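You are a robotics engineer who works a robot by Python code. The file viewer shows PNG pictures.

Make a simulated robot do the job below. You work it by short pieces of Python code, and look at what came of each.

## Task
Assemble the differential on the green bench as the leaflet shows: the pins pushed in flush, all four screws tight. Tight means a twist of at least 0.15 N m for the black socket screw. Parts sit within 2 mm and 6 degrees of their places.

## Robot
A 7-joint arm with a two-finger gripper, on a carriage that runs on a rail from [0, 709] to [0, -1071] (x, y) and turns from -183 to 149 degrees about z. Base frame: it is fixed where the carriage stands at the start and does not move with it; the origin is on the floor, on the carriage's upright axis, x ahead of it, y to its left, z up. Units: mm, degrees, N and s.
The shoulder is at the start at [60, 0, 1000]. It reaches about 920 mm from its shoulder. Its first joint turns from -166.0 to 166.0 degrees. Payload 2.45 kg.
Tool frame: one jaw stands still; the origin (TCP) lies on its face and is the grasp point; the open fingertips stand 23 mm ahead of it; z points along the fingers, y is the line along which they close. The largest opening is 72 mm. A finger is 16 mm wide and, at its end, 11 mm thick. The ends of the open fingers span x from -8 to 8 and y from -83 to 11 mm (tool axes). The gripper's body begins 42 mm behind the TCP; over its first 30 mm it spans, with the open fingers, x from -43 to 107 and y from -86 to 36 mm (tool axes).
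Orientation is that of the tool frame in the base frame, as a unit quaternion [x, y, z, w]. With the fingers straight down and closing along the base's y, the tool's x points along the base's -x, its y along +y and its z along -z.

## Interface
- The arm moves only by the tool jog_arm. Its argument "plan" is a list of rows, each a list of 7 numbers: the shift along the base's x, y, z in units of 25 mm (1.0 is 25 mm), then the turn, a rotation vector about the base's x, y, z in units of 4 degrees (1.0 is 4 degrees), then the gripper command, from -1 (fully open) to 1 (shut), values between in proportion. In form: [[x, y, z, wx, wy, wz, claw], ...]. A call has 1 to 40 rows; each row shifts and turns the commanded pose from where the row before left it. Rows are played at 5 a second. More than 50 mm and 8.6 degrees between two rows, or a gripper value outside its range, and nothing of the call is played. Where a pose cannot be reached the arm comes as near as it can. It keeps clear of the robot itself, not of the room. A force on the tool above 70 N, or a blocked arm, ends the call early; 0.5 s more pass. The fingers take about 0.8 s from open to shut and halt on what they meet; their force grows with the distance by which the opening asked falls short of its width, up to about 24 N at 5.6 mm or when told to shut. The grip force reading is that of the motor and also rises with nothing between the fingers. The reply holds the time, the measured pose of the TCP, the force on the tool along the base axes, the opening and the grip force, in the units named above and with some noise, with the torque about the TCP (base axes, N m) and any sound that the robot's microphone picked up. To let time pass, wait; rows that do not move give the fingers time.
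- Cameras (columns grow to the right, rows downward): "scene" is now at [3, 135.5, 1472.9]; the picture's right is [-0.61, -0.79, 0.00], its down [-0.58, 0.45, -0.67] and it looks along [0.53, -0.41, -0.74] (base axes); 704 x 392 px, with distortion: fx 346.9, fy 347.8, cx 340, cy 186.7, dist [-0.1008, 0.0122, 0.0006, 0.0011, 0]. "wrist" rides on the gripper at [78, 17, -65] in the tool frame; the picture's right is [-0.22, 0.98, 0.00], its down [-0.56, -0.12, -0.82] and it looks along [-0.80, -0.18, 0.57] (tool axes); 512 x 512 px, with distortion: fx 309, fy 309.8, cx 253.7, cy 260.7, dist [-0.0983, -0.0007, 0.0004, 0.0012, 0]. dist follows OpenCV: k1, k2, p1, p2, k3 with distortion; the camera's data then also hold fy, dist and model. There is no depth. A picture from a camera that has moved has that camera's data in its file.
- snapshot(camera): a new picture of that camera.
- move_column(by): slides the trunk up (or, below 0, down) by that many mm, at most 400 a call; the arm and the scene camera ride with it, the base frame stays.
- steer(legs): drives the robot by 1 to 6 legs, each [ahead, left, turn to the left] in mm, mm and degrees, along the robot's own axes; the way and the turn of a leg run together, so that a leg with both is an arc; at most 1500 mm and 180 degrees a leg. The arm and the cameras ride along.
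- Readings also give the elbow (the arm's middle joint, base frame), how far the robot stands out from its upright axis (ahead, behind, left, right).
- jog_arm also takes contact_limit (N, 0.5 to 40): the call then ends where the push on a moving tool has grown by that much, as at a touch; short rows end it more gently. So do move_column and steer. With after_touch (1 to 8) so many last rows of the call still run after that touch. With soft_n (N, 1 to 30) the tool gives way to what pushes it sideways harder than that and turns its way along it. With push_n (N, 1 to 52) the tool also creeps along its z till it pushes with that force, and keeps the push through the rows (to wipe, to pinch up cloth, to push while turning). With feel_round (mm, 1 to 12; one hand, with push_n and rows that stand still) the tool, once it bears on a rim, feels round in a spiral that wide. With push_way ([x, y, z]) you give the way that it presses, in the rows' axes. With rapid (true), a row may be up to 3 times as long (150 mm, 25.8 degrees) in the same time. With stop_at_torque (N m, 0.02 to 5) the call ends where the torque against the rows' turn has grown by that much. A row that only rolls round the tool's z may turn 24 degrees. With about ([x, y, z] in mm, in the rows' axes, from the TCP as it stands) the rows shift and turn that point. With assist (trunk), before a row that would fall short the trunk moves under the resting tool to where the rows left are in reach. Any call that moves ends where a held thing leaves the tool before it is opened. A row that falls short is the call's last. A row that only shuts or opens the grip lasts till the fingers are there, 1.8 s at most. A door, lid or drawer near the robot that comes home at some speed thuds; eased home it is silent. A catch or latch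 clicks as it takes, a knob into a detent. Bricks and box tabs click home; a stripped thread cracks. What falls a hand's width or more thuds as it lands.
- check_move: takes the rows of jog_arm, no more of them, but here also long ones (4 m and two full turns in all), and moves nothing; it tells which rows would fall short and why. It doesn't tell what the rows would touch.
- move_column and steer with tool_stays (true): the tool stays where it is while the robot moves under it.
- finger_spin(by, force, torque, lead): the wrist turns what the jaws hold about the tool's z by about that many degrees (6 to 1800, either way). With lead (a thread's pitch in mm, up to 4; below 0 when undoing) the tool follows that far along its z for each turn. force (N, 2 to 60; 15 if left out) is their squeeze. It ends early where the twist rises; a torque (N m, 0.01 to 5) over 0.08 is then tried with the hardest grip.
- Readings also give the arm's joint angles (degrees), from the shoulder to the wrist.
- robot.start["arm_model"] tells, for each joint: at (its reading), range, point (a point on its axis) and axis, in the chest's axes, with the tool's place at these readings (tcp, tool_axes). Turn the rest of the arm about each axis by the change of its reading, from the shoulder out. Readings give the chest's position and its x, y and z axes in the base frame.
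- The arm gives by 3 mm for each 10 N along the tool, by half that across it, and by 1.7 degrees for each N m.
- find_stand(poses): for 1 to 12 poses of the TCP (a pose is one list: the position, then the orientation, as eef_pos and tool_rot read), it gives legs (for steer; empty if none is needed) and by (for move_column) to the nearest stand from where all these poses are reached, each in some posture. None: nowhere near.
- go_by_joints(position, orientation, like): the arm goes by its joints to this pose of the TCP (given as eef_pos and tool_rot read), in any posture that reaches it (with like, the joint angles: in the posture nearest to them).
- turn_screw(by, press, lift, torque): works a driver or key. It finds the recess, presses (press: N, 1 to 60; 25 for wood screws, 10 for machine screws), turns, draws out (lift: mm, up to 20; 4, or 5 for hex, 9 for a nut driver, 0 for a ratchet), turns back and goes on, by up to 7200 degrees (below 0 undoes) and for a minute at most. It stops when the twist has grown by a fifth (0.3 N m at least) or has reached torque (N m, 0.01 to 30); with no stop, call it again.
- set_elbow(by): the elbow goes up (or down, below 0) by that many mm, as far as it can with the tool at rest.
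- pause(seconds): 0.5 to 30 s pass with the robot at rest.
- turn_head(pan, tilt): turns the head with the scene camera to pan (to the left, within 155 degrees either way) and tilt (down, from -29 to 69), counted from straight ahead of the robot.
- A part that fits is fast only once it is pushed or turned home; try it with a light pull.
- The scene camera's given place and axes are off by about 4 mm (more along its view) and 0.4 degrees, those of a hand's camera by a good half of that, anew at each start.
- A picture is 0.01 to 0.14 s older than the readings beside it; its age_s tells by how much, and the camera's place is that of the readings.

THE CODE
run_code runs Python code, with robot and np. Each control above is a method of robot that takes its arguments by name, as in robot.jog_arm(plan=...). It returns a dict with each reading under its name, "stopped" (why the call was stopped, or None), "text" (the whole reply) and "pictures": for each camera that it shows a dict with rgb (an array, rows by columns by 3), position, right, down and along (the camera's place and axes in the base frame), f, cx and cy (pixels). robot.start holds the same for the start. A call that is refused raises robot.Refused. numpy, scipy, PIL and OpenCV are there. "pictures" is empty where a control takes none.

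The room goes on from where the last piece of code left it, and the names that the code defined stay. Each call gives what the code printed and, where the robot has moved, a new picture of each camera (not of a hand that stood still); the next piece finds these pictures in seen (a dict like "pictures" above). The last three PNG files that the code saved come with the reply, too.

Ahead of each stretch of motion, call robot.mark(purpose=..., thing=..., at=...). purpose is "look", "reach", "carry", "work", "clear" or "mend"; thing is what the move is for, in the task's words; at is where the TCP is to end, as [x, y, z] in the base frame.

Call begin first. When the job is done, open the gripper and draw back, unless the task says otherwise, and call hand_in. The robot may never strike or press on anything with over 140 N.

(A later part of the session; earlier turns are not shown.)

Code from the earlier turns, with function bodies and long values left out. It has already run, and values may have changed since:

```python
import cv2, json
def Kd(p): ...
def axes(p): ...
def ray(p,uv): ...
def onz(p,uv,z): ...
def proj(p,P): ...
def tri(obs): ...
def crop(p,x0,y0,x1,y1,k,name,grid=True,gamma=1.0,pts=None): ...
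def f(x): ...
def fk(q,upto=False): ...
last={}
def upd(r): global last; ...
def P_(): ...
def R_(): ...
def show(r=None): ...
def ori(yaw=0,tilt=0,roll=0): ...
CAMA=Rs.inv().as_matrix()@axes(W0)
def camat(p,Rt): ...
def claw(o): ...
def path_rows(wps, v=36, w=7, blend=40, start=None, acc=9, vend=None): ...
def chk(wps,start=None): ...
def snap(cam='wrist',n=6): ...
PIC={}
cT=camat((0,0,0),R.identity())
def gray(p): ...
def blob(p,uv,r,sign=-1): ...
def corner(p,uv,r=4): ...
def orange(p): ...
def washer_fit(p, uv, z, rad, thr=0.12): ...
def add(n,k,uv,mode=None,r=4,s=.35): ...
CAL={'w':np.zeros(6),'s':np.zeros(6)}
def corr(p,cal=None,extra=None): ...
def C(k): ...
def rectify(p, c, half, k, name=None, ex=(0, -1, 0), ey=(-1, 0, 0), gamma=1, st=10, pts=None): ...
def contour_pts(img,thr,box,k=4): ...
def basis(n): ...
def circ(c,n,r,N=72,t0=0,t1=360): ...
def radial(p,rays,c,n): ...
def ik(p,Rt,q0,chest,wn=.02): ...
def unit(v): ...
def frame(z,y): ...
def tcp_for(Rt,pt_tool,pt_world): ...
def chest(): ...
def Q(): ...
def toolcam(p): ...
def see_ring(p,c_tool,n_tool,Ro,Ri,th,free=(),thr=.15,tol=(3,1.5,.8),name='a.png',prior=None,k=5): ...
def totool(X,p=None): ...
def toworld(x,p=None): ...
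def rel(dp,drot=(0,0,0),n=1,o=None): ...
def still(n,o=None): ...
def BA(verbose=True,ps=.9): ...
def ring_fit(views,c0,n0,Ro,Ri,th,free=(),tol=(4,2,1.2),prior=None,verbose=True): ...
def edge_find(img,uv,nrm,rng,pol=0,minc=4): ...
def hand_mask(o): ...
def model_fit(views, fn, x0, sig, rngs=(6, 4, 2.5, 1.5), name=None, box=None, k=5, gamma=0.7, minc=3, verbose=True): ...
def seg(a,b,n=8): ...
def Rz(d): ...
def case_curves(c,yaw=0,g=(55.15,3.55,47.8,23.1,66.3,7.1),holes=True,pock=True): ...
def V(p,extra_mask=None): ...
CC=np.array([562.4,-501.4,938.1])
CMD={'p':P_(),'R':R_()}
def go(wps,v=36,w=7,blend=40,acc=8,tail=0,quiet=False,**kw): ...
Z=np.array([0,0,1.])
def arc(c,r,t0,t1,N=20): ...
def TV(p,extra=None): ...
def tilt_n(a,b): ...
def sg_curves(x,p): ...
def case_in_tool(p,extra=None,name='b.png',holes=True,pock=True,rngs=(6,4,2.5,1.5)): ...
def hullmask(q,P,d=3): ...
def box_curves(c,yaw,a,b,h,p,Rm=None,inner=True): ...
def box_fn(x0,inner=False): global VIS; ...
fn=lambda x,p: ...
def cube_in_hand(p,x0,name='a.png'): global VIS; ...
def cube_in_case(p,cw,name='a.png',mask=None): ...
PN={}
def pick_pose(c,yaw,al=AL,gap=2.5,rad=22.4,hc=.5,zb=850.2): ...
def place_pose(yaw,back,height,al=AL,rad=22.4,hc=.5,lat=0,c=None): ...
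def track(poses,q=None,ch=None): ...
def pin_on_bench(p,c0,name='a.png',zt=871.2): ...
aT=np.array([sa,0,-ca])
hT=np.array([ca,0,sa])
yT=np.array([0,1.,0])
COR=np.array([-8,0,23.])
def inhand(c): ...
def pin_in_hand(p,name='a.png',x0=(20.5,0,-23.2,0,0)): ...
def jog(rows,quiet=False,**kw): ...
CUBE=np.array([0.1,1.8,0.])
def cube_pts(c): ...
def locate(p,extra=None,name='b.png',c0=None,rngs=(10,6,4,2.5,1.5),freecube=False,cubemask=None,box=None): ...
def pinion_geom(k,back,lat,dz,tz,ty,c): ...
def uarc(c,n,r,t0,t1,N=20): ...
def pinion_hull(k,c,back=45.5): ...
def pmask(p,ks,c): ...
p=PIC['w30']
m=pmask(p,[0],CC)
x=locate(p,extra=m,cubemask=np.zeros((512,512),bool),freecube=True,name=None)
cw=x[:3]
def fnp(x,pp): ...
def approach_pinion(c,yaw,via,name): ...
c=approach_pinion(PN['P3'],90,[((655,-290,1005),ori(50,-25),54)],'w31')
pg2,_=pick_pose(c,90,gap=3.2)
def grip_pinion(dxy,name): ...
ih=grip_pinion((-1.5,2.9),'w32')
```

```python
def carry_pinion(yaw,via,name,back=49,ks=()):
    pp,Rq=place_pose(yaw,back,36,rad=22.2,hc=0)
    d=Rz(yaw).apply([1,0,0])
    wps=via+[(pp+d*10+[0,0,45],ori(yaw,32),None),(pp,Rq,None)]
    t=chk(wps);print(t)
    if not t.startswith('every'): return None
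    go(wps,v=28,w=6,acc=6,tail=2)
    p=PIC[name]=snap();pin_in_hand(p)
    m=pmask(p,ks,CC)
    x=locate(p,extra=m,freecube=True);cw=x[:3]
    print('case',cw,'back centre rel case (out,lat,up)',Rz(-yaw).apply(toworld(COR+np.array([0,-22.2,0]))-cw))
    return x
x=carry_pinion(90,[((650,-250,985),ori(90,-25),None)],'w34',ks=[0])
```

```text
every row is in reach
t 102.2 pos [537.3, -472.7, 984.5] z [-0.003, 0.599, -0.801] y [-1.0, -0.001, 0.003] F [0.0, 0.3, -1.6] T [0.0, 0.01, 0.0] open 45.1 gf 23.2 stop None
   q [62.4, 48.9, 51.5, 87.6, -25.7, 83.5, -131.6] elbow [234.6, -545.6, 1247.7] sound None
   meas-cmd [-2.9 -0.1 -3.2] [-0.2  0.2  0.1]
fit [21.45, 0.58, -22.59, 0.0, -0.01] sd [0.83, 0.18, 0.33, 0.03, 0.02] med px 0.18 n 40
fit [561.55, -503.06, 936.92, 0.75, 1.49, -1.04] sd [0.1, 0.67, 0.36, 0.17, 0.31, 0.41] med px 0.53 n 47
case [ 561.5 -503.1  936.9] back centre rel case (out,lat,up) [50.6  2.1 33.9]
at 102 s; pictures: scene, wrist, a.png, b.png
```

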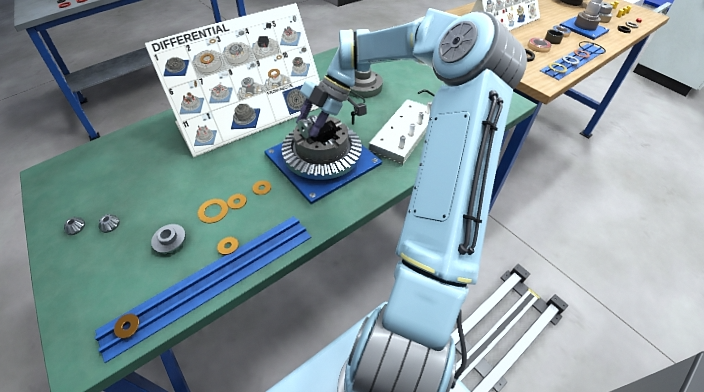

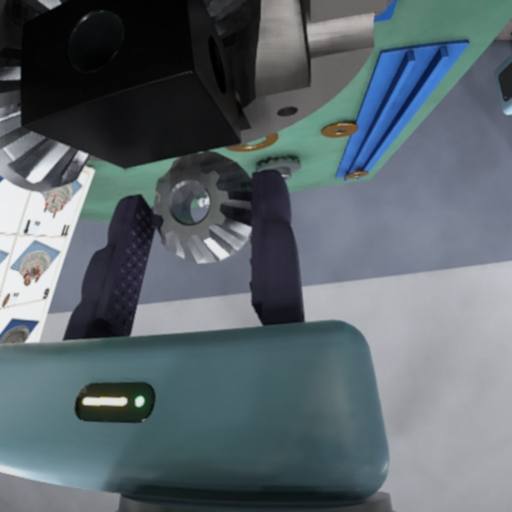

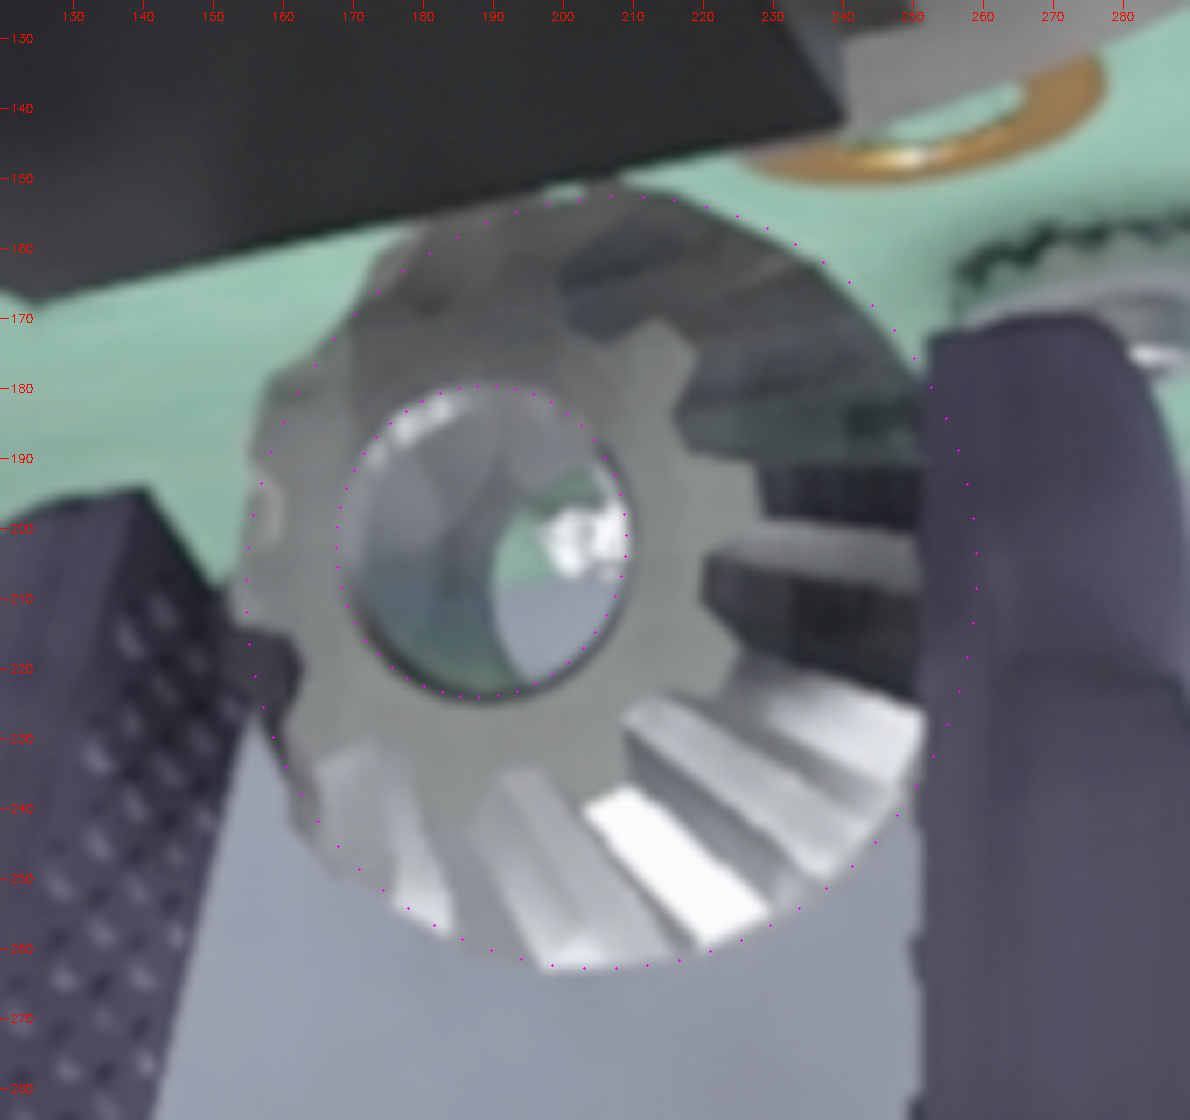

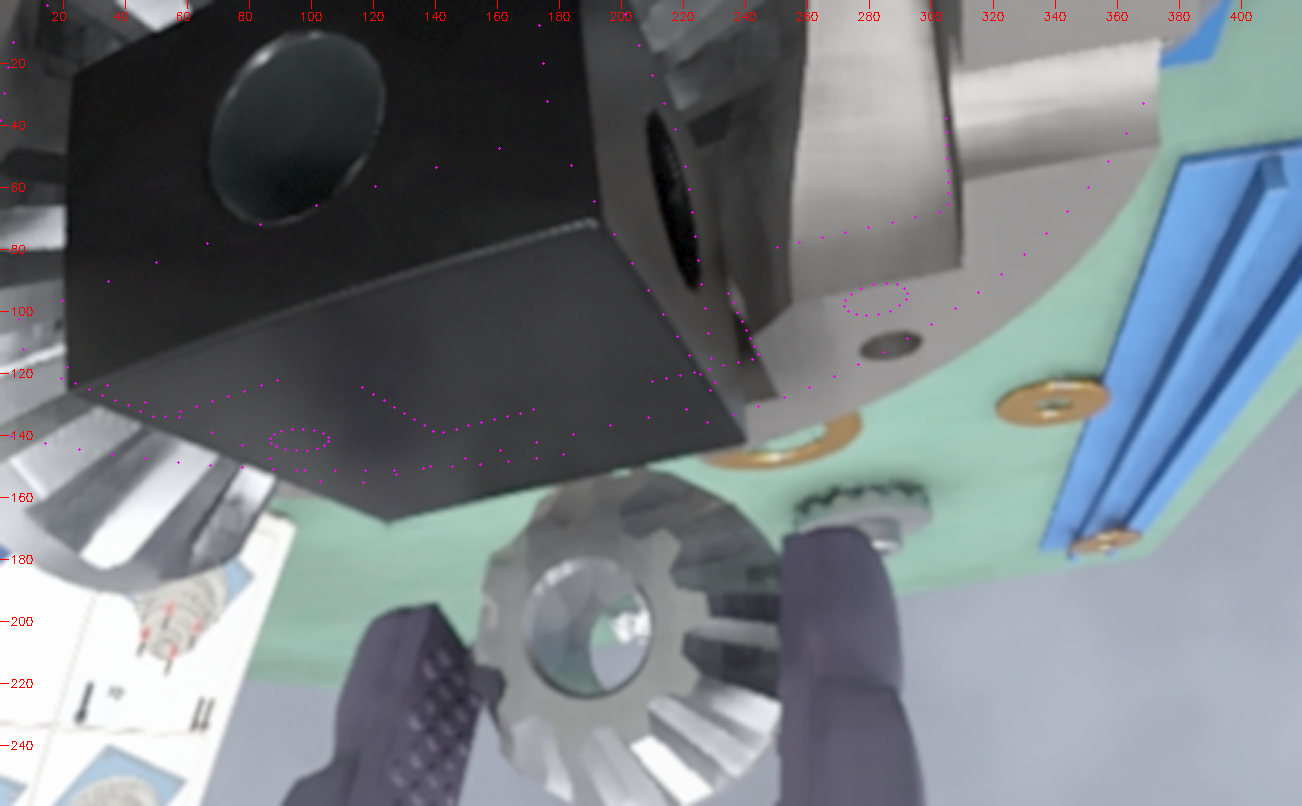

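```python
def grad_img(p,gamma=.55,sig=1.2):
    im=cv2.GaussianBlur((255*(p['rgb']/255.)**gamma).astype(np.float32).mean(2),(0,0),sig)
    return cv2.Sobel(im,cv2.CV_32F,1,0)/8,cv2.Sobel(im,cv2.CV_32F,0,1)/8
def coarse(views,fn,x0,idx,span,step,sig=1.5):
    import itertools
    Gs=[grad_img(p,sig=sig) for p in views];x0=np.array(x0,float);base=[]
    for p in views:
        def pr(x): return np.vstack([proj(p,c) for c,_ in fn(x,p)])
        t=np.vstack([np.gradient(proj(p,c),axis=0) for c,_ in fn(x0,p)]);t/=np.linalg.norm(t,axis=1)[:,None]+1e-9
        u=pr(x0);J=[(pr(x0+np.eye(len(x0))[i]*1.)-pr(x0-np.eye(len(x0))[i]*1.))/2 for i in idx];base.append((u,np.c_[t[:,1],-t[:,0]],np.array(J)))
    grid=np.array(list(itertools.product(*[np.arange(-s,s+.01,step) for s in span])));sc=np.zeros(len(grid))
    for p,(gx,gy),(u,n,J) in zip(views,Gs,base):
        U=(u[None]+np.einsum('gi,ink->gnk',grid,J)).round().astype(int);H,W=gx.shape
        ok=(U[...,0]>1)&(U[...,1]>1)&(U[...,0]<W-2)&(U[...,1]<H-2);a=np.clip(U[...,0],0,W-1);b=np.clip(U[...,1],0,H-1)
        if p.get('mask') is not None: ok&=~p['mask'][b,a]
        gn=abs(gx[b,a]*n[:,0]+gy[b,a]*n[:,1]);gt=abs(gx[b,a]*n[:,1]-gy[b,a]*n[:,0])
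        sc+=(np.clip(gn-2*gt,0,7)*ok).sum(1)
    x=x0.copy();x[idx]+=grid[sc.argmax()];return x
def locate(p,extra=None,name='b.png',c0=None,freecube=False,cubemask=None,box=None,cube=True):
    c0=CC if c0 is None else c0
    q1=V(p,extra);q1['mask']=q1['mask']|hullmask(q1,cube_pts(c0),5);q1['kind']=1
    q2=V(p,cubemask if cubemask is not None else extra);q2['kind']=2
    fb=box_fn([*(c0+[CUBE[0],CUBE[1],0]),CUBE[2],45.05,45.05,29],True)
    def fn(x,pp):
        if pp['kind']==1:
            cs=case_curves(x[:3],0,(55.15,3.75,47.75,23.13,66.2,7.1))
            if 'keep' not in pp: pp['keep']=[i for i,(c,_) in enumerate(cs) if (((c-pp['position'])@pp['along'])/np.linalg.norm(c-pp['position'],axis=1)).min()>.62]
            return [cs[i] for i in pp['keep']]
        return fb([x[0]+x[3],x[1]+x[4],x[2],x[5],45.05,45.05,29],pp)
    vs=[q1,q2] if cube else [q1]
    x=coarse(vs,fn,[*c0,*CUBE],[0,1,2],(5,5,5),.6)
    q1['mask']=V(p,extra)['mask']|hullmask(q1,cube_pts(x[:3]),5)
    s=1.5 if freecube else .15
    x=model_fit(vs,fn,x,[2,2,2,s,s,s],rngs=(5,3,2,1.5),gamma=.55)
    if name:
        u=np.vstack([proj(q1,c) for q in vs for c,_ in fn(x,q)]);crop(q1,*(box or (0,0,420,260)),3.1,name,gamma=.6,pts=u)
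    return x
p=PIC['w34'];x=locate(p,extra=pmask(p,[0],CC+[0,0,3]),cubemask=np.zeros((512,512),bool),freecube=True);cw=x[:3]
print('case',cw,'back centre rel case (out,lat,up)',Rz(-90).apply(toworld(COR+np.array([0,-22.2,0]))-cw))
```

```text
fit [560.64, -496.13, 939.76, 0.2, 0.58, 0.12] sd [0.05, 0.19, 0.07, 0.08, 0.17, 0.11] med px 0.15 n 131
case [ 560.6 -496.1  939.8] back centre rel case (out,lat,up) [43.6  1.2 31. ]
at 102 s; pictures: b.png
```

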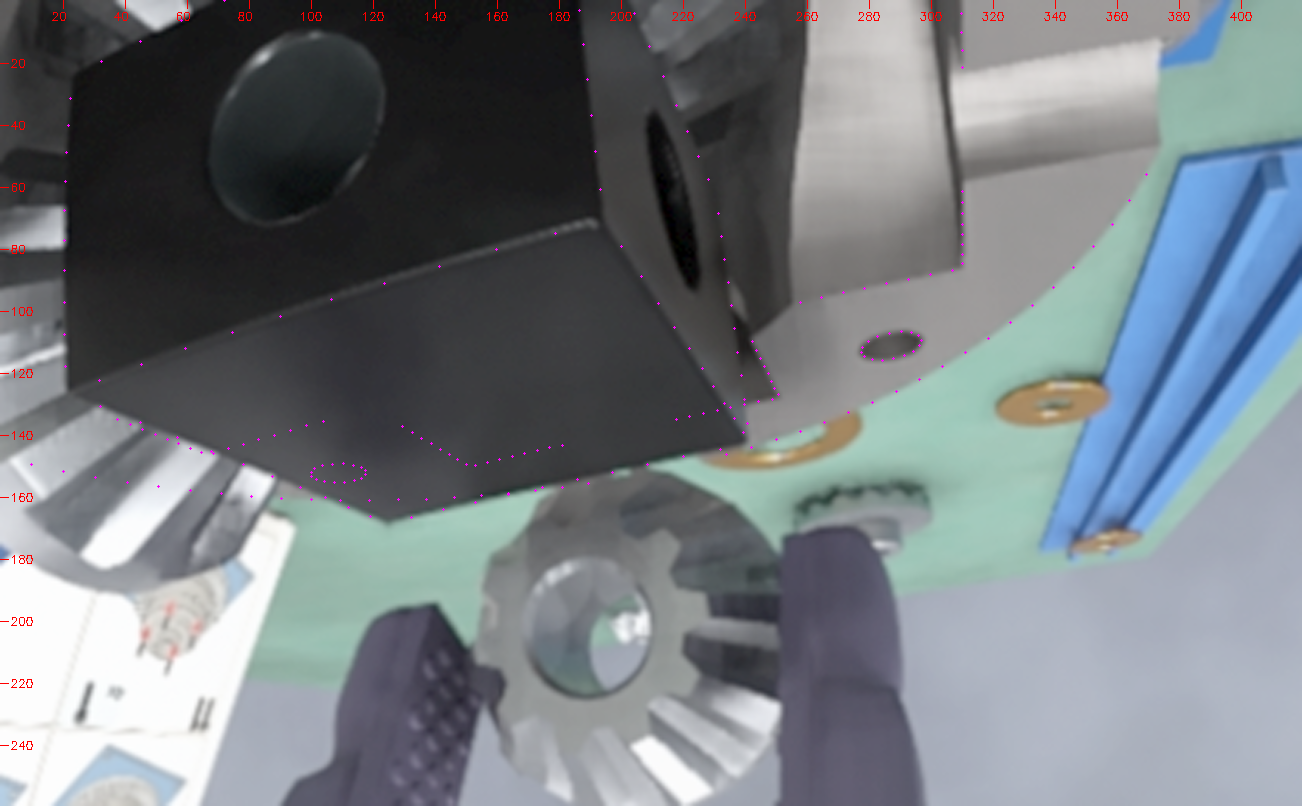

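```python
CAL['w']=CAL['w']+np.r_[CAMA.T@np.array([1.9,1.4,-2.3]),0,0,0]
def hand_mask(o):
    m=np.zeros((512,512),np.uint8)
    cv2.fillPoly(m,[np.array([(0,338),(350,316),(385,345),(394,470),(394,512),(0,512)])],1)
    cv2.fillPoly(m,[np.array([(248,168),(280,165),(294,195),(306,325),(248,328)])],1)
    q=corr(cT);pts=proj(q,[(x,-o-.9-y,z) for x in(-8.5,8.5) for y,z in((-.7,23.7),(9,23.7),(12,12),(15,-42),(-.7,-42))])
    cv2.fillConvexPoly(m,cv2.convexHull(pts.round().astype(np.int32)),1)
    return m>0
CC=np.array([560.,-500,940.3]);Z0=np.zeros((512,512),bool)
for k,ks in [('w24',[]),('w28',[]),('w29',[]),('w30',[0]),('w34',[0])]:
    p=PIC[k];x=locate(p,extra=pmask(p,ks,CC),cubemask=Z0,freecube=True,name=None)
cw=x[:3];print('back centre rel case (out,lat,up)',Rz(-90).apply(toworld(COR+np.array([0,-22.2,0]))-cw))
print('cmd-based',Rz(-90).apply(CMD['p']+CMD['R'].apply(COR+np.array([0,-22.2,0]))-CC))
for k in('w25','w26','w31'):
    q=V(PIC[k]);c0=PN['P4'] if k<'w30' else np.array([712,-182,871.])
    model_fit([q],lambda x,pp:[(circ([x[0],x[1],872],Z,x[2],48),0)],[c0[0],c0[1],7.8],[4,4,.6],rngs=(8,5,3,1.5),minc=8)
```

```text
fit [561.24, -499.94, 939.02, 0.07, 1.76, -0.0] sd [0.05, 0.04, 0.08, 0.08, 0.07, 0.16] med px 0.2 n 289
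fit [559.49, -500.56, 940.26, -0.54, 1.56, 0.15] sd [0.17, 0.06, 0.06, 0.14, 0.08, 0.14] med px 0.17 n 132
fit [559.11, -499.68, 941.19, -0.43, 2.0, 0.01] sd [0.08, 0.04, 0.06, 0.1, 0.08, 0.13] med px 0.24 n 123
fit [560.19, -501.16, 940.16, 0.05, 1.63, 0.0] sd [0.13, 0.07, 0.17, 0.14, 0.11, 0.37] med px 0.2 n 132
fit [559.25, -499.04, 940.47, 0.2, 0.58, 0.12] sd [0.05, 0.19, 0.07, 0.08, 0.17, 0.11] med px 0.14 n 130
back centre rel case (out,lat,up) [46.5 -0.2 30.3]
cmd-based [47.6 -2.4 33.8]
fit [489.49, -265.2, 7.89] sd [0.07, 0.06, 0.05] med px 0.14 n 48
fit [489.26, -264.62, 7.98] sd [0.05, 0.06, 0.04] med px 0.12 n 48
fit [711.21, -181.33, 7.52] sd [0.09, 0.1, 0.06] med px 0.41 n 48
at 102 s; pictures: none, as the robot has not moved
```

```python
def L(yaw,v): return Rz(yaw).apply(v)
r=jog(rel(L(90,(2,1.,-6.5)),n=2)+still(1)+rel(L(90,(-4.2,0,0)),n=3)+rel((0,0,-15),n=6)+still(1),contact_limit=4.5)
p=PIC['w35']=snap()
CUBE[1]=.5
pm=hullmask(toolcam(p),np.vstack([circ(COR-22*yT+4*aT,aT,23),circ(COR-22*yT+21*aT,aT,15)]))
x=locate(p,extra=pm|pmask(p,[0],CC),cubemask=Z0,freecube=True,box=(0,20,440,300));cw=x[:3]
print('back centre rel case (out,lat,up)',Rz(-90).apply(toworld(COR+np.array([0,-22.2,0]))-cw))
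```

```text
t 105.4 pos [538.6, -475.9, 967.3] z [-0.002, 0.596, -0.803] y [-1.0, 0.0, 0.003] F [0.2, 0.0, -2.1] T [-0.02, 0.0, 0.03] open 45.1 gf 23.4 stop stopped in row 13: the force on the tool changed by as much as was asked; the commanded pose now lies on the row's line, as far along as the tool got
   q [62.2, 50.4, 50.7, 88.1, -25.8, 81.5, -131.5] elbow [242.8, -553.4, 1240.4] sound None
   meas-cmd [-0.6 -1.1  0. ] [-0.4  0.2 -0. ]
fit [559.16, -501.69, 940.58, 0.19, 1.39, -0.1] sd [0.04, 0.08, 0.05, 0.08, 0.11, 0.13] med px 0.26 n 141
back centre rel case (out,lat,up) [45.9 -1.6 12.9]
at 105 s; pictures: scene, wrist, b.png
```

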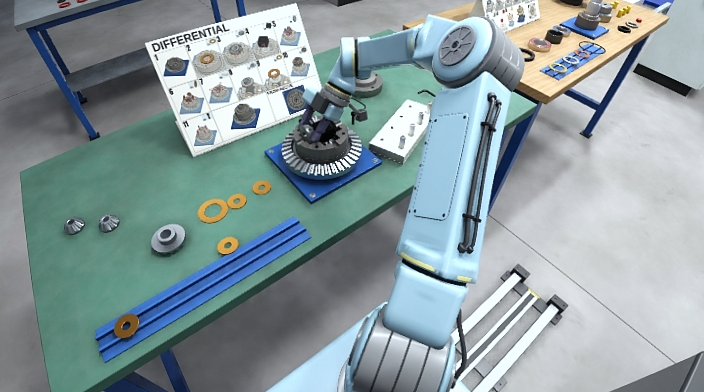

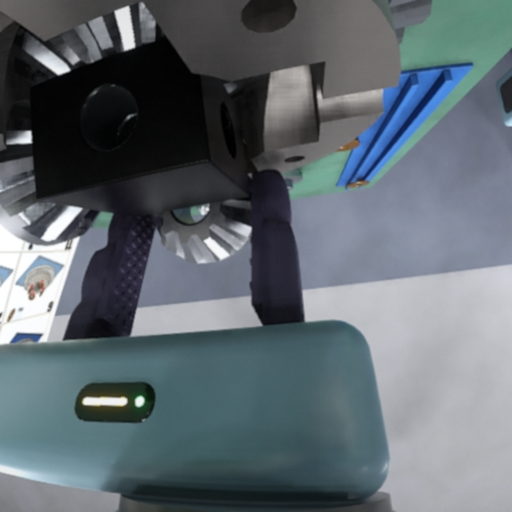

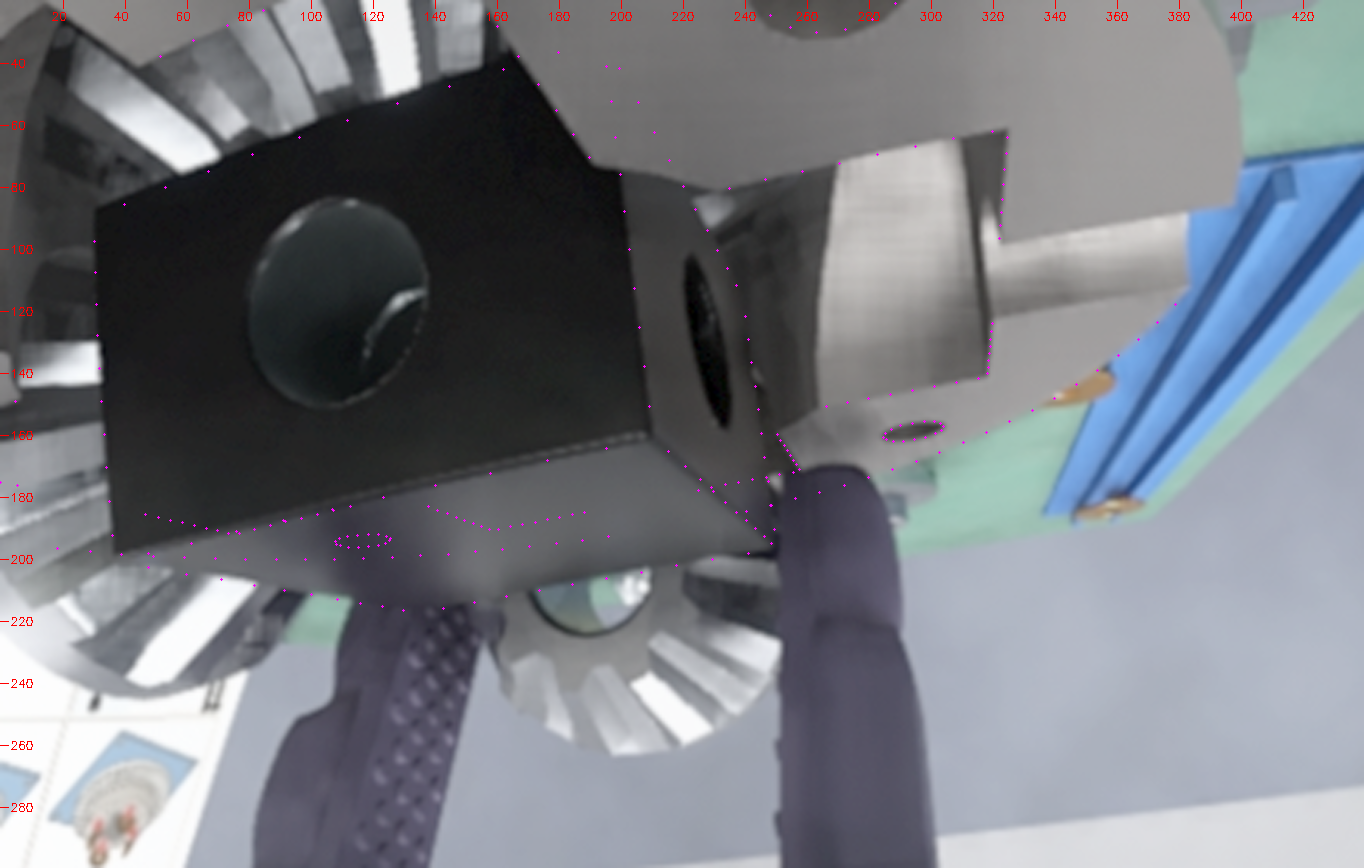

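```python
r=jog(rel(L(90,(-1.2,.6,.3)),n=2)+still(1),contact_limit=6)
p=PIC['w36']=snap()
x=locate(p,extra=pm|pmask(p,[0],CC),cubemask=Z0,freecube=True,box=(0,20,440,300),name=None);cw=x[:3]
print('back centre rel case (out,lat,up)',Rz(-90).apply(toworld(COR+np.array([0,-22.2,0]))-cw))
robot.mark(purpose='clear',thing='pinion',at=[545,-490,1030])
r=jog(still(3,52))
p0=CMD['p']
r=go([(p0+L(90,(0,1.5,22)),None,None),(np.array([548,-490,1025]),ori(75,0),54)],v=22,acc=7,tail=1,blend=12)
p=PIC['w37']=snap();PIC['s37']=snap('scene')
x=locate(p,extra=pmask(p,[0,1],CC),cubemask=pmask(p,[0],CC),freecube=True);cw=x[:3]
```

```text
t 106.1 pos [538.3, -477.1, 967.2] z [-0.003, 0.599, -0.801] y [-1.0, -0.001, 0.003] F [-0.6, 0.5, -1.4] T [-0.01, -0.01, -0.02] open 45.1 gf 22.8 stop None
   q [62.4, 50.4, 50.8, 88.2, -25.8, 81.6, -131.7] elbow [233.4, -552.5, 1237.1] sound None
   meas-cmd [-0.3 -1.1 -0.4] [-0.2  0.2  0.1]
fit [558.89, -500.74, 940.79, 0.2, 1.29, -0.05] sd [0.04, 0.08, 0.05, 0.08, 0.11, 0.13] med px 0.21 n 142
back centre rel case (out,lat,up) [43.8 -1.6 12.7]
t 107.1 pos [538.2, -477.2, 967.2] z [-0.003, 0.599, -0.801] y [-1.0, -0.001, 0.003] F [-0.8, 0.2, -0.2] T [0.0, 0.0, 0.03] open 51.8 gf 0.1 stop None
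   q [62.4, 50.4, 50.8, 88.2, -25.8, 81.6, -131.7] elbow [233.4, -552.5, 1237.1] sound None
   meas-cmd [-0.4 -1.2 -0.4] [-0.2  0.2  0.1]
t 109.7 pos [545.9, -491.2, 1023.5] z [-0.005, -0.004, -1.0] y [-0.965, 0.263, 0.004] F [-0.7, 0.9, -0.3] T [-0.03, 0.02, -0.01] open 53.9 gf 0.0 stop None
   q [47.0, 33.1, 35.3, 90.6, -41.8, 74.4, -101.9] elbow [247.3, -442.7, 1320.8] sound None
   meas-cmd [-2.1 -1.2 -1.5] [-0.2  0.3 -0.3]
fit [558.32, -500.6, 940.43, 0.01, 0.84, -0.38] sd [0.05, 0.05, 0.11, 0.09, 0.1, 0.19] med px 0.15 n 231
at 110 s; pictures: scene, wrist, b.png
```

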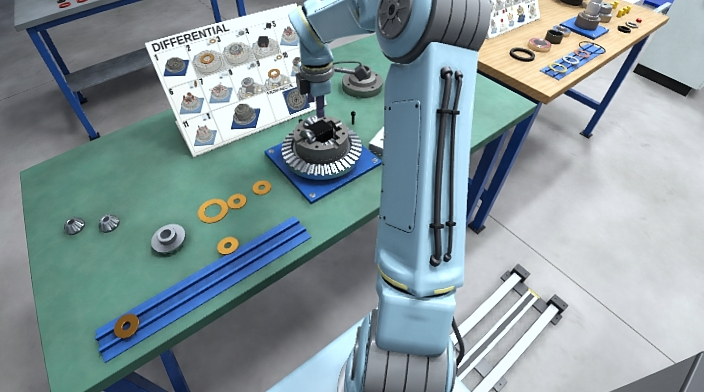

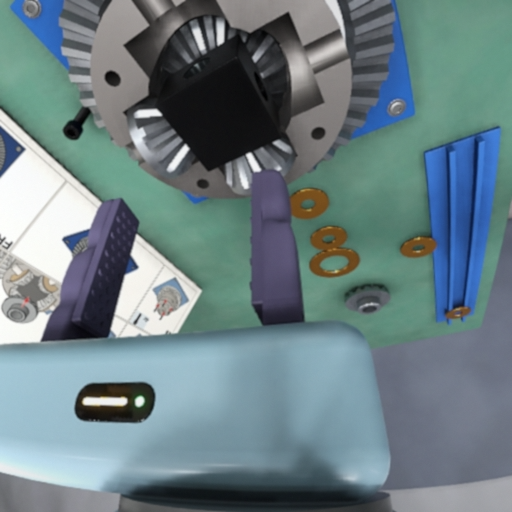

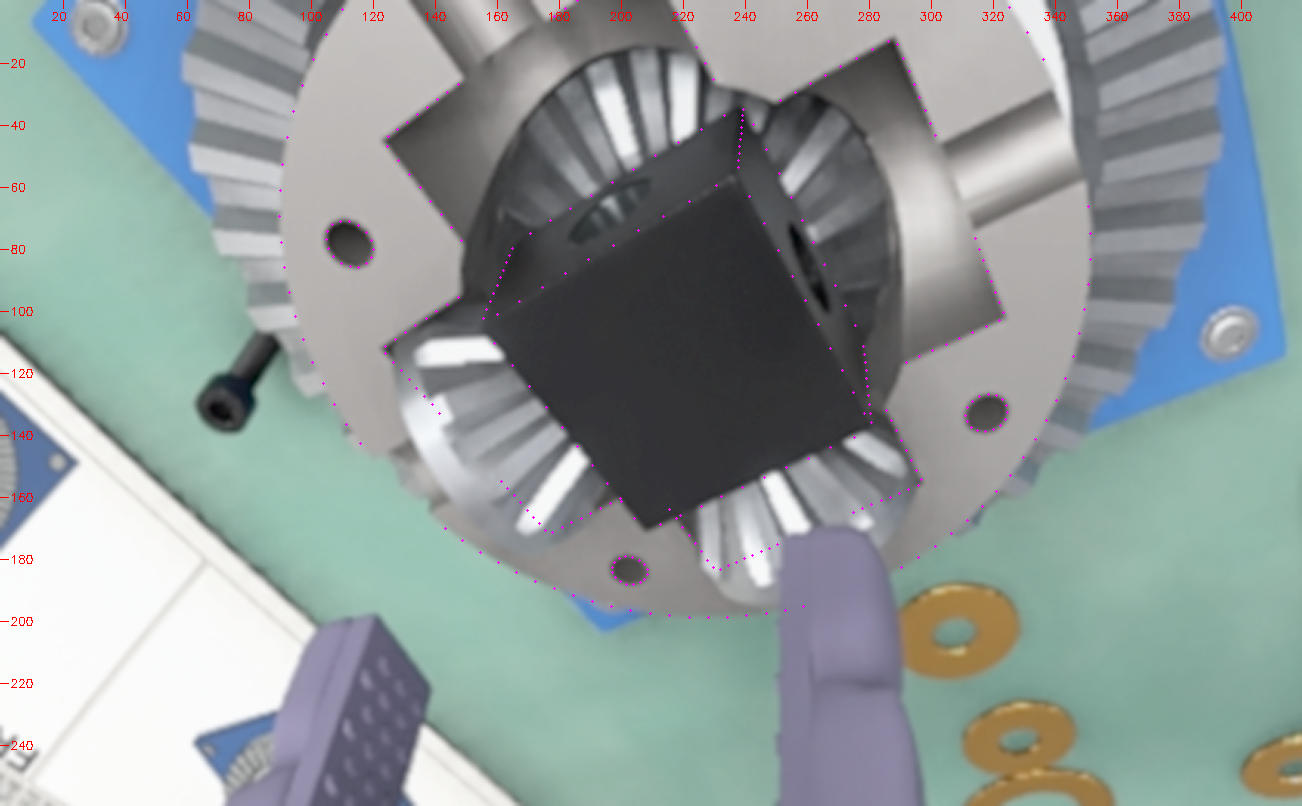

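```python
CUBE[:]=[0,.85,-.3];CC=np.array([559.6,-500.2,940.3])
def pin_on_bench(p,c0,name='a.png',zt=871.):
    q=V(p);fn=lambda x,pp:[(circ([x[0],x[1],zt],Z,x[2],48),0)]
    x=coarse([q],fn,[c0[0],c0[1],7.9],[0,1],(6,6),.5)
    x=model_fit([q],fn,x,[4,4,.3],rngs=(3,2,1.5),minc=6)
    if name: 
        uv=proj(q,[x[0],x[1],zt]);crop(q,uv[0]-75,uv[1]-75,uv[0]+75,uv[1]+75,6,name,gamma=.7,pts=proj(q,np.vstack([circ([x[0],x[1],zt],Z,x[2],48),circ([x[0],x[1],854],Z,22.3)])))
    return np.array([x[0],x[1],zt])
def approach_pinion(c,yaw,via,name):
    pg,Rg=pick_pose(c,yaw,gap=2.5)
    wps=via+[(pg+[0,0,70],Rg,54),(pg+[0,0,20],Rg,54)]
    t=chk(wps);print(t)
    if not t.startswith('every'): return None
    robot.mark(purpose='reach',thing='pinion',at=pg.tolist())
    go(wps,v=32,tail=1)
    PIC[name]=snap()
    c=pin_on_bench(PIC[name],c);pg2,_=pick_pose(c,yaw,gap=2.5);print(pg2-P_(),pg2-CMD['p'])
    return c,(pg2-.5*P_()-.5*CMD['p'])[:2]
o=approach_pinion(PN['P2']+[-1.5,1.5,0],-90,[((630,-280,1020),ori(-5,-10),54),((700,-70,975),ori(-75,-42),54)],'w38')
```

```text
every row is in reach
t 116.1 pos [709.6, -1.7, 890.2] z [0.001, 0.802, -0.597] y [1.0, -0.001, 0.001] F [0.9, 0.2, 0.3] T [-0.04, 0.04, -0.01] open 53.9 gf 0.0 stop None
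   q [-1.0, 63.6, 22.0, 63.7, 26.5, 61.4, 56.4] elbow [440.9, -254.5, 1146.2] sound None
   meas-cmd [ 0.4 -2.  -0.2] [ 0.3 -0.1 -0. ]
fit [684.35, 12.29, 8.09] sd [0.06, 0.07, 0.04] med px 0.08 n 45
[ -0.3   0.9 -19.8] [  0.   -1.1 -20. ]
at 116 s; pictures: scene, wrist, a.png
```

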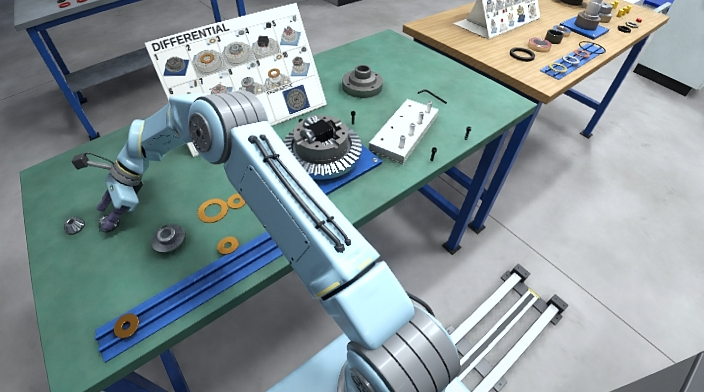

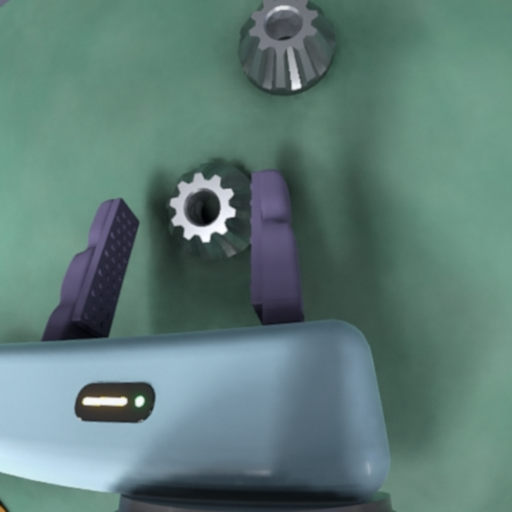

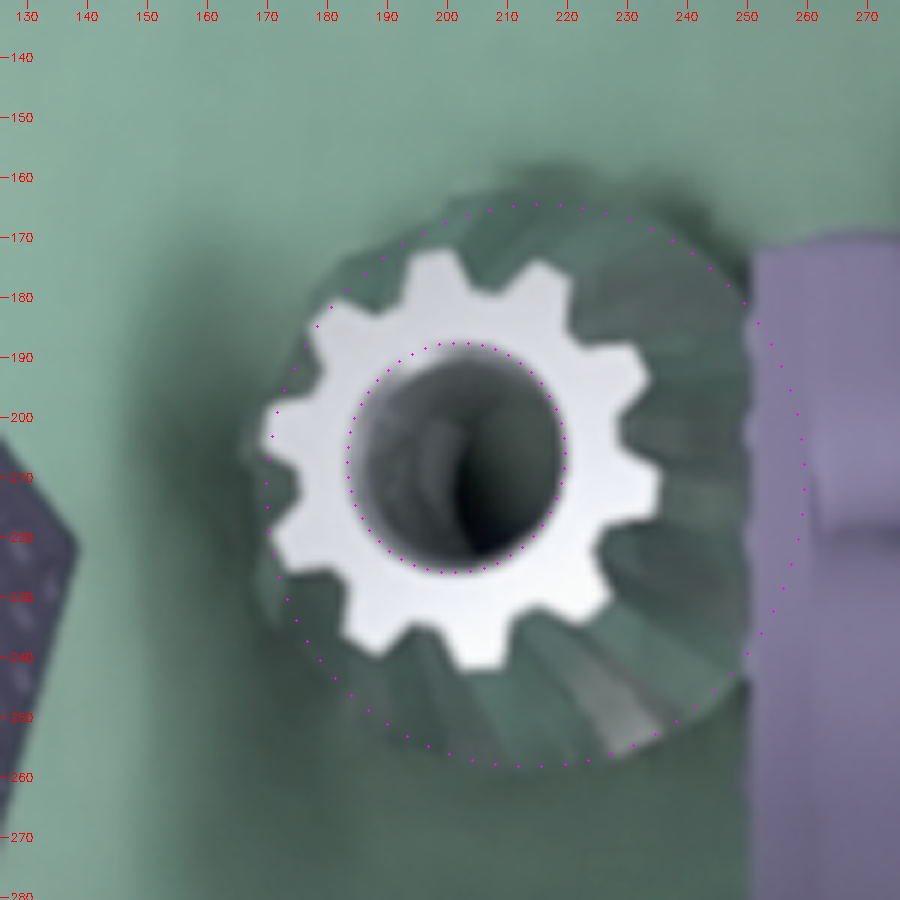

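```python
q=V(PIC['w38']);print('P1',onz(q,(284,23),871))
PN['P1']=onz(q,(284,23),871)
ih=grip_pinion(o[1]+[0,.4],'w39')
if abs(ih[1])<2 and last['stopped']:
    r=jog(still(1,48)+still(1,44)+still(3,37))
    robot.mark(purpose='carry',thing='pinion',at=place_pose(-90,45,12)[0].tolist())
    r=go([(CMD['p']+[0,0,25],None,None)],v=12,acc=5,tail=1)
    PIC['w40']=snap();xh=pin_in_hand(PIC['w40'])
```

```text
P1 [730.   83.6 871. ]
t 118.1 pos [707.6, -1.4, 876.2] z [0.001, 0.802, -0.597] y [1.0, -0.001, 0.001] F [0.2, 0.0, 0.1] T [-0.03, -0.03, 0.0] open 53.9 gf 0.0 stop stopped in row 7: the force on the tool changed by as much as was asked; the commanded pose now lies on the row's line, as far along as the tool got
   q [-0.9, 64.7, 22.3, 64.4, 27.2, 60.0, 55.4] elbow [444.2, -256.9, 1139.5] sound None
   meas-cmd [-1.5 -2.   0. ] [ 0.3 -0.1 -0. ]
fit [685.38, 11.6, 8.04] sd [0.05, 0.05, 0.04] med px 0.06 n 48
in hand a,h,y [ 15.   -0.6 -22.2] corner z 856.0517633371016
t 119.6 pos [707.5, -1.5, 876.2] z [-0.001, 0.803, -0.595] y [1.0, 0.001, 0.001] F [-0.4, -0.4, 0.0] T [0.02, 0.03, 0.04] open 44.5 gf 22.8 stop None
   q [-0.9, 64.8, 22.3, 64.4, 27.2, 60.2, 55.4] elbow [444.2, -256.9, 1139.5] sound None
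   meas-cmd [-1.6 -2.1  0. ] [ 0.5 -0.   0.1]
t 120.9 pos [706.5, -0.9, 900.2] z [-0.001, 0.803, -0.595] y [1.0, 0.001, 0.001] F [-0.2, 0.2, -2.4] T [-0.02, -0.02, -0.03] open 44.5 gf 22.7 stop None
   q [-1.2, 62.4, 21.8, 64.4, 26.6, 61.7, 56.8] elbow [436.0, -252.4, 1157.1] sound None
   meas-cmd [-2.6 -1.5 -1. ] [ 0.5 -0.   0.1]
fit [21.93, -0.06, -20.32, 0.01, -0.0] sd [0.66, 0.14, 0.24, 0.03, 0.02] med px 0.13 n 45
at 121 s; pictures: scene, wrist, a.png
```

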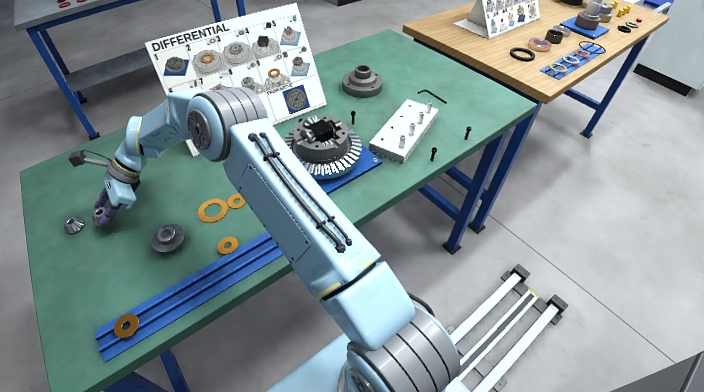

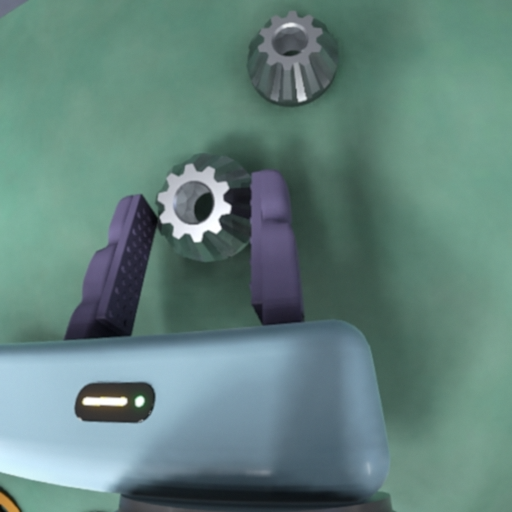

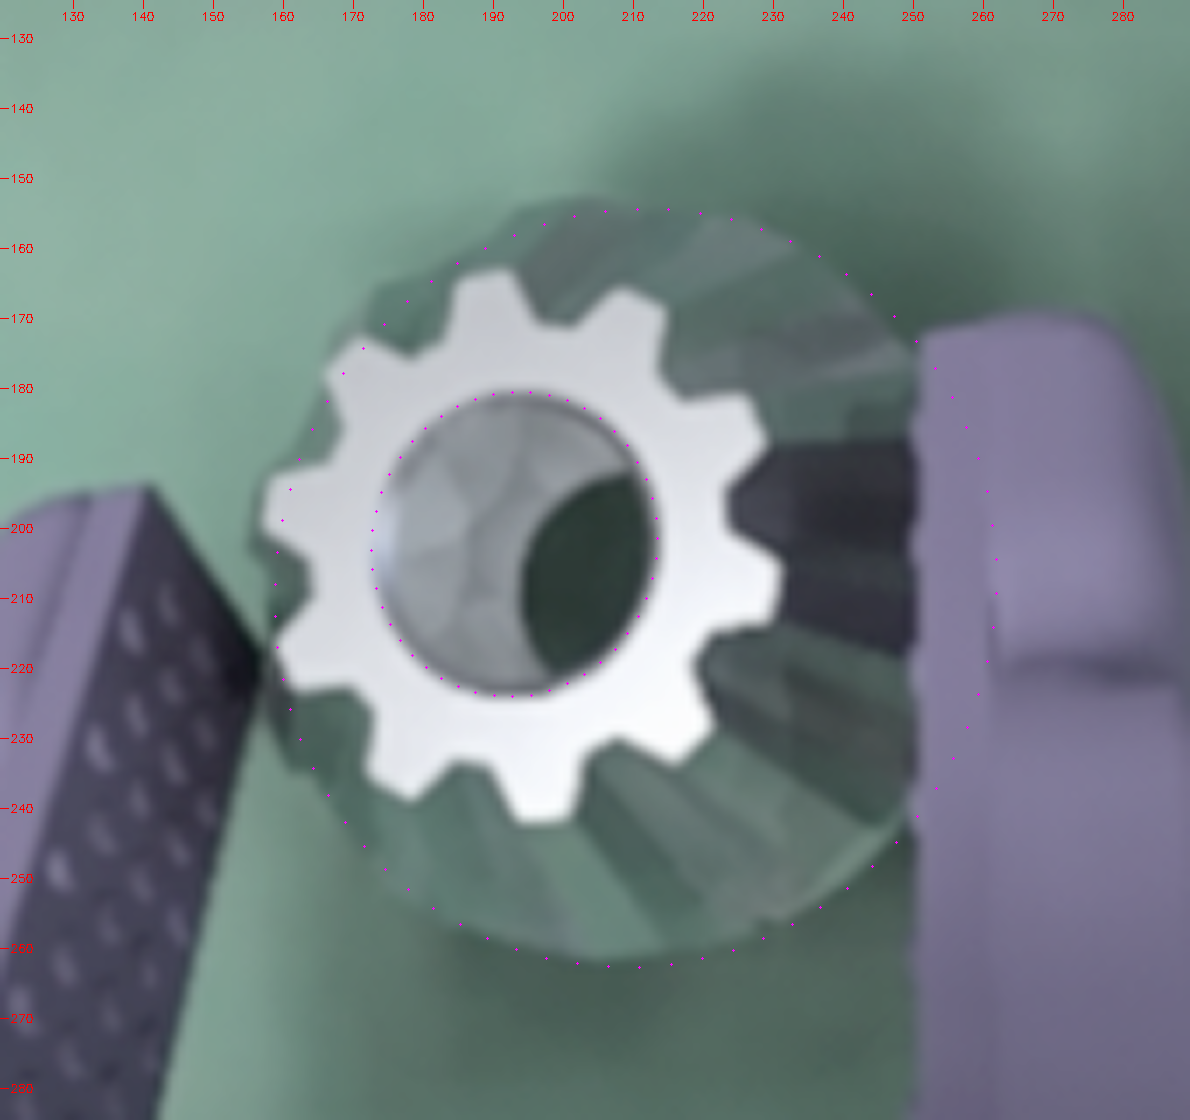

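```python
robot.mark(purpose='mend',thing='pinion',at=(CMD['p']+[3,0,-30]).tolist())
r=jog(rel((0,0,-18),n=3)+rel((0,0,-9),n=6),contact_limit=2.5)
r=jog(still(2,53)+rel((3.5,.3,0),n=1,o=53),quiet=True)
r=jog(rel((0,0,-9),n=6),contact_limit=2.5)
p=snap();c=pin_on_bench(p,toworld(COR+20.5*aT-25.5*yT),name='b.png');ih=inhand(totool(c));print('in hand a,h,y',ih,'corner z',toworld(COR)[2])
```

```text
t 123.5 pos [707.2, -0.4, 874.9] z [0.002, 0.804, -0.594] y [1.0, -0.002, 0.001] F [0.8, 0.0, -0.3] T [0.04, 0.01, -0.01] open 44.5 gf 22.5 stop stopped in row 9: the force on the tool changed by as much as was asked; the commanded pose now lies on the row's line, as far along as the tool got
   q [-1.1, 64.9, 22.0, 64.0, 27.3, 60.4, 55.4] elbow [444.6, -256.5, 1136.9] sound None
   meas-cmd [-1.9 -1.   0. ] [ 0.5 -0.  -0.1]
t 126.2 pos [711.5, -1.9, 870.3] z [0.001, 0.805, -0.594] y [1.0, -0.001, 0.001] F [0.5, 0.2, 0.4] T [0.03, 0.03, 0.0] open 53.1 gf 0.1 stop stopped in row 5: the force on the tool changed by as much as was asked; the commanded pose now lies on the row's line, as far along as the tool got
   q [-1.2, 65.7, 21.8, 62.9, 27.0, 60.9, 55.3] elbow [443.5, -253.8, 1134.7] sound None
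   meas-cmd [-1.1 -2.8  0. ] [ 0.6 -0.1 -0. ]
fit [685.13, 11.77, 8.2] sd [0.06, 0.05, 0.04] med px 0.08 n 46
in hand a,h,y [ 20.8   0.1 -26.4] corner z 850.2038607615839
at 126 s; pictures: scene, wrist, b.png
```

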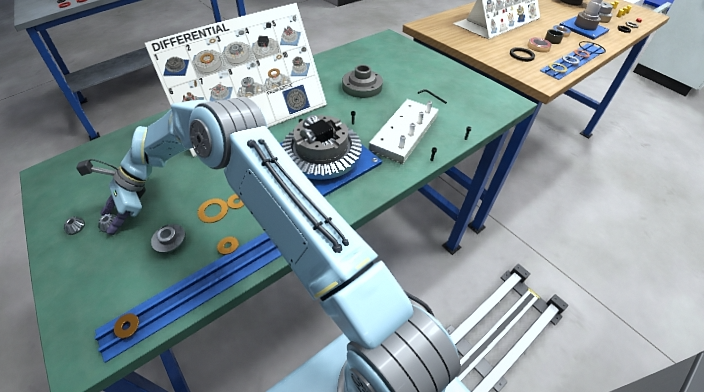

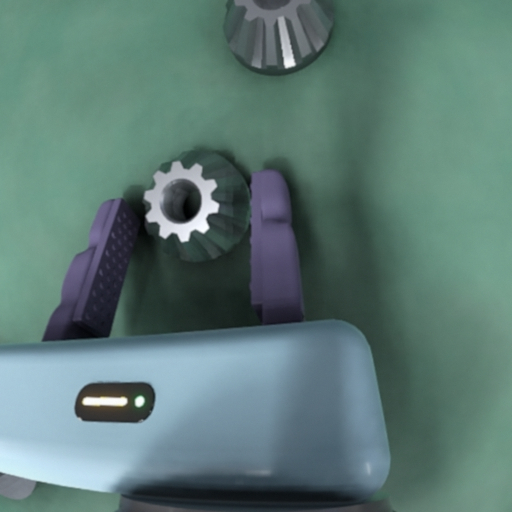

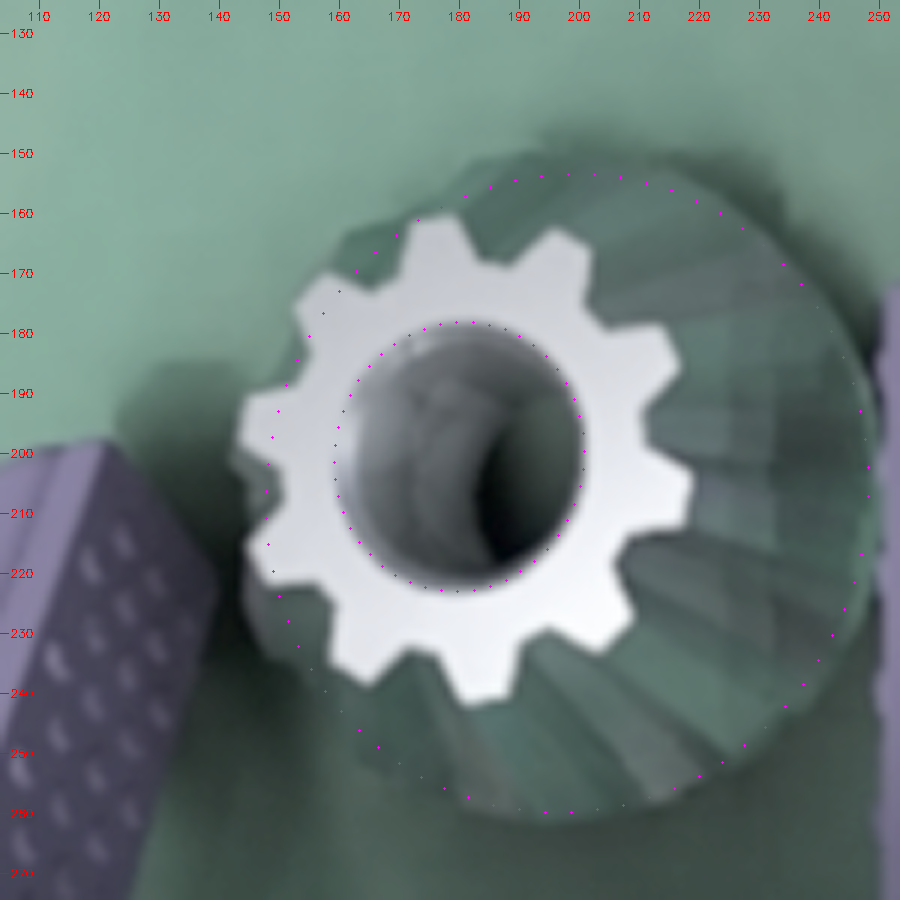

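```python
def pin_in_hand(p,name='a.png',x0=(21,0,-22.2,0,0)):
    q=TV(p)
    def fn(x,pp):
        n=unit(aT+x[3]*hT+x[4]*yT);c=COR+x[0]*aT+x[1]*hT+x[2]*yT
        return [(circ(c,n,8.1,48),0)]
    x=model_fit([q],fn,x0,[1.5,3,2,.03,.02],rngs=(6,4,2.5,1.5),minc=6)
    n=unit(aT+x[3]*hT+x[4]*yT);c=COR+x[0]*aT+x[1]*hT+x[2]*yT
    if name: crop(q,120,125,290,285,5,name,gamma=.7,pts=proj(q,np.vstack([circ(c,n,8.1,48),circ(c-n*17.5,n,22.6)])))
    return x
def carry_pinion(yaw,via,name,back=47.5,ks=()):
    pp,Rq=place_pose(yaw,back,37,rad=22.2,hc=0)
    d=Rz(yaw).apply([1,0,0])
    wps=via+[(pp+d*3+[0,0,50],ori(yaw,32),None),(pp,Rq,None)]
    t=chk(wps);print(t)
    if not t.startswith('every'): return None
    robot.mark(purpose='carry',thing='pinion',at=(pp-[0,0,25]).tolist())
    go(wps,v=28,w=6,acc=6,tail=2)
    p=PIC[name]=snap();pin_in_hand(p)
    x=locate(p,extra=pmask(p,ks,CC),cubemask=pmask(p,[k for k in ks if (k*90-yaw)%360==180],CC),freecube=True);cw=x[:3]
    a=Rz(-yaw).apply(toworld(COR+np.array([0,-22.2,0]))-cw);b=Rz(-yaw).apply(CMD['p']+CMD['R'].apply(COR+np.array([0,-22.2,0]))-CC)
    print('case',cw,'back centre rel case (out,lat,up)',a,'cmd',b)
    return a,b
r=jog(still(1,48)+still(1,44)+still(3,37))
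o=carry_pinion(-90,[(CMD['p']+[0,-3,60],None,None,16),((670,-150,1005),ori(-90,-25),None)],'w41',ks=[0,1])
```

```text
t 127.8 pos [711.1, -1.8, 870.3] z [-0.002, 0.804, -0.594] y [1.0, 0.002, -0.001] F [-0.4, 0.0, -0.6] T [0.0, 0.01, 0.02] open 44.8 gf 23.6 stop None
   q [-1.2, 65.6, 21.8, 63.0, 27.1, 60.8, 55.3] elbow [443.5, -253.8, 1134.7] sound None
   meas-cmd [-1.5 -2.7  0. ] [0.5 0.  0.1]
every row is in reach
t 134.1 pos [580.4, -529.8, 991.2] z [0.002, -0.597, -0.802] y [1.0, 0.002, 0.001] F [0.0, 0.5, -1.8] T [-0.03, -0.03, 0.01] open 44.8 gf 23.4 stop None
   q [-2.6, 37.4, -27.4, 93.9, -40.8, 50.0, 77.7] elbow [335.2, -282.5, 1297.6] sound None
   meas-cmd [-1.4 -2.3  0.3] [ 0.3 -0.1  0.1]
fit [20.87, 1.58, -22.48, 0.0, 0.0] sd [0.79, 0.19, 0.3, 0.03, 0.02] med px 0.33 n 43
fit [559.75, -500.39, 938.89, 0.15, 1.79, -0.14] sd [0.14, 0.41, 0.1, 0.15, 0.33, 0.16] med px 0.26 n 70
case [ 559.8 -500.4  938.9] back centre rel case (out,lat,up) [49.6 -1.5 38.6] cmd [47.5 -0.  37. ]
at 134 s; pictures: scene, wrist, a.png, b.png
```

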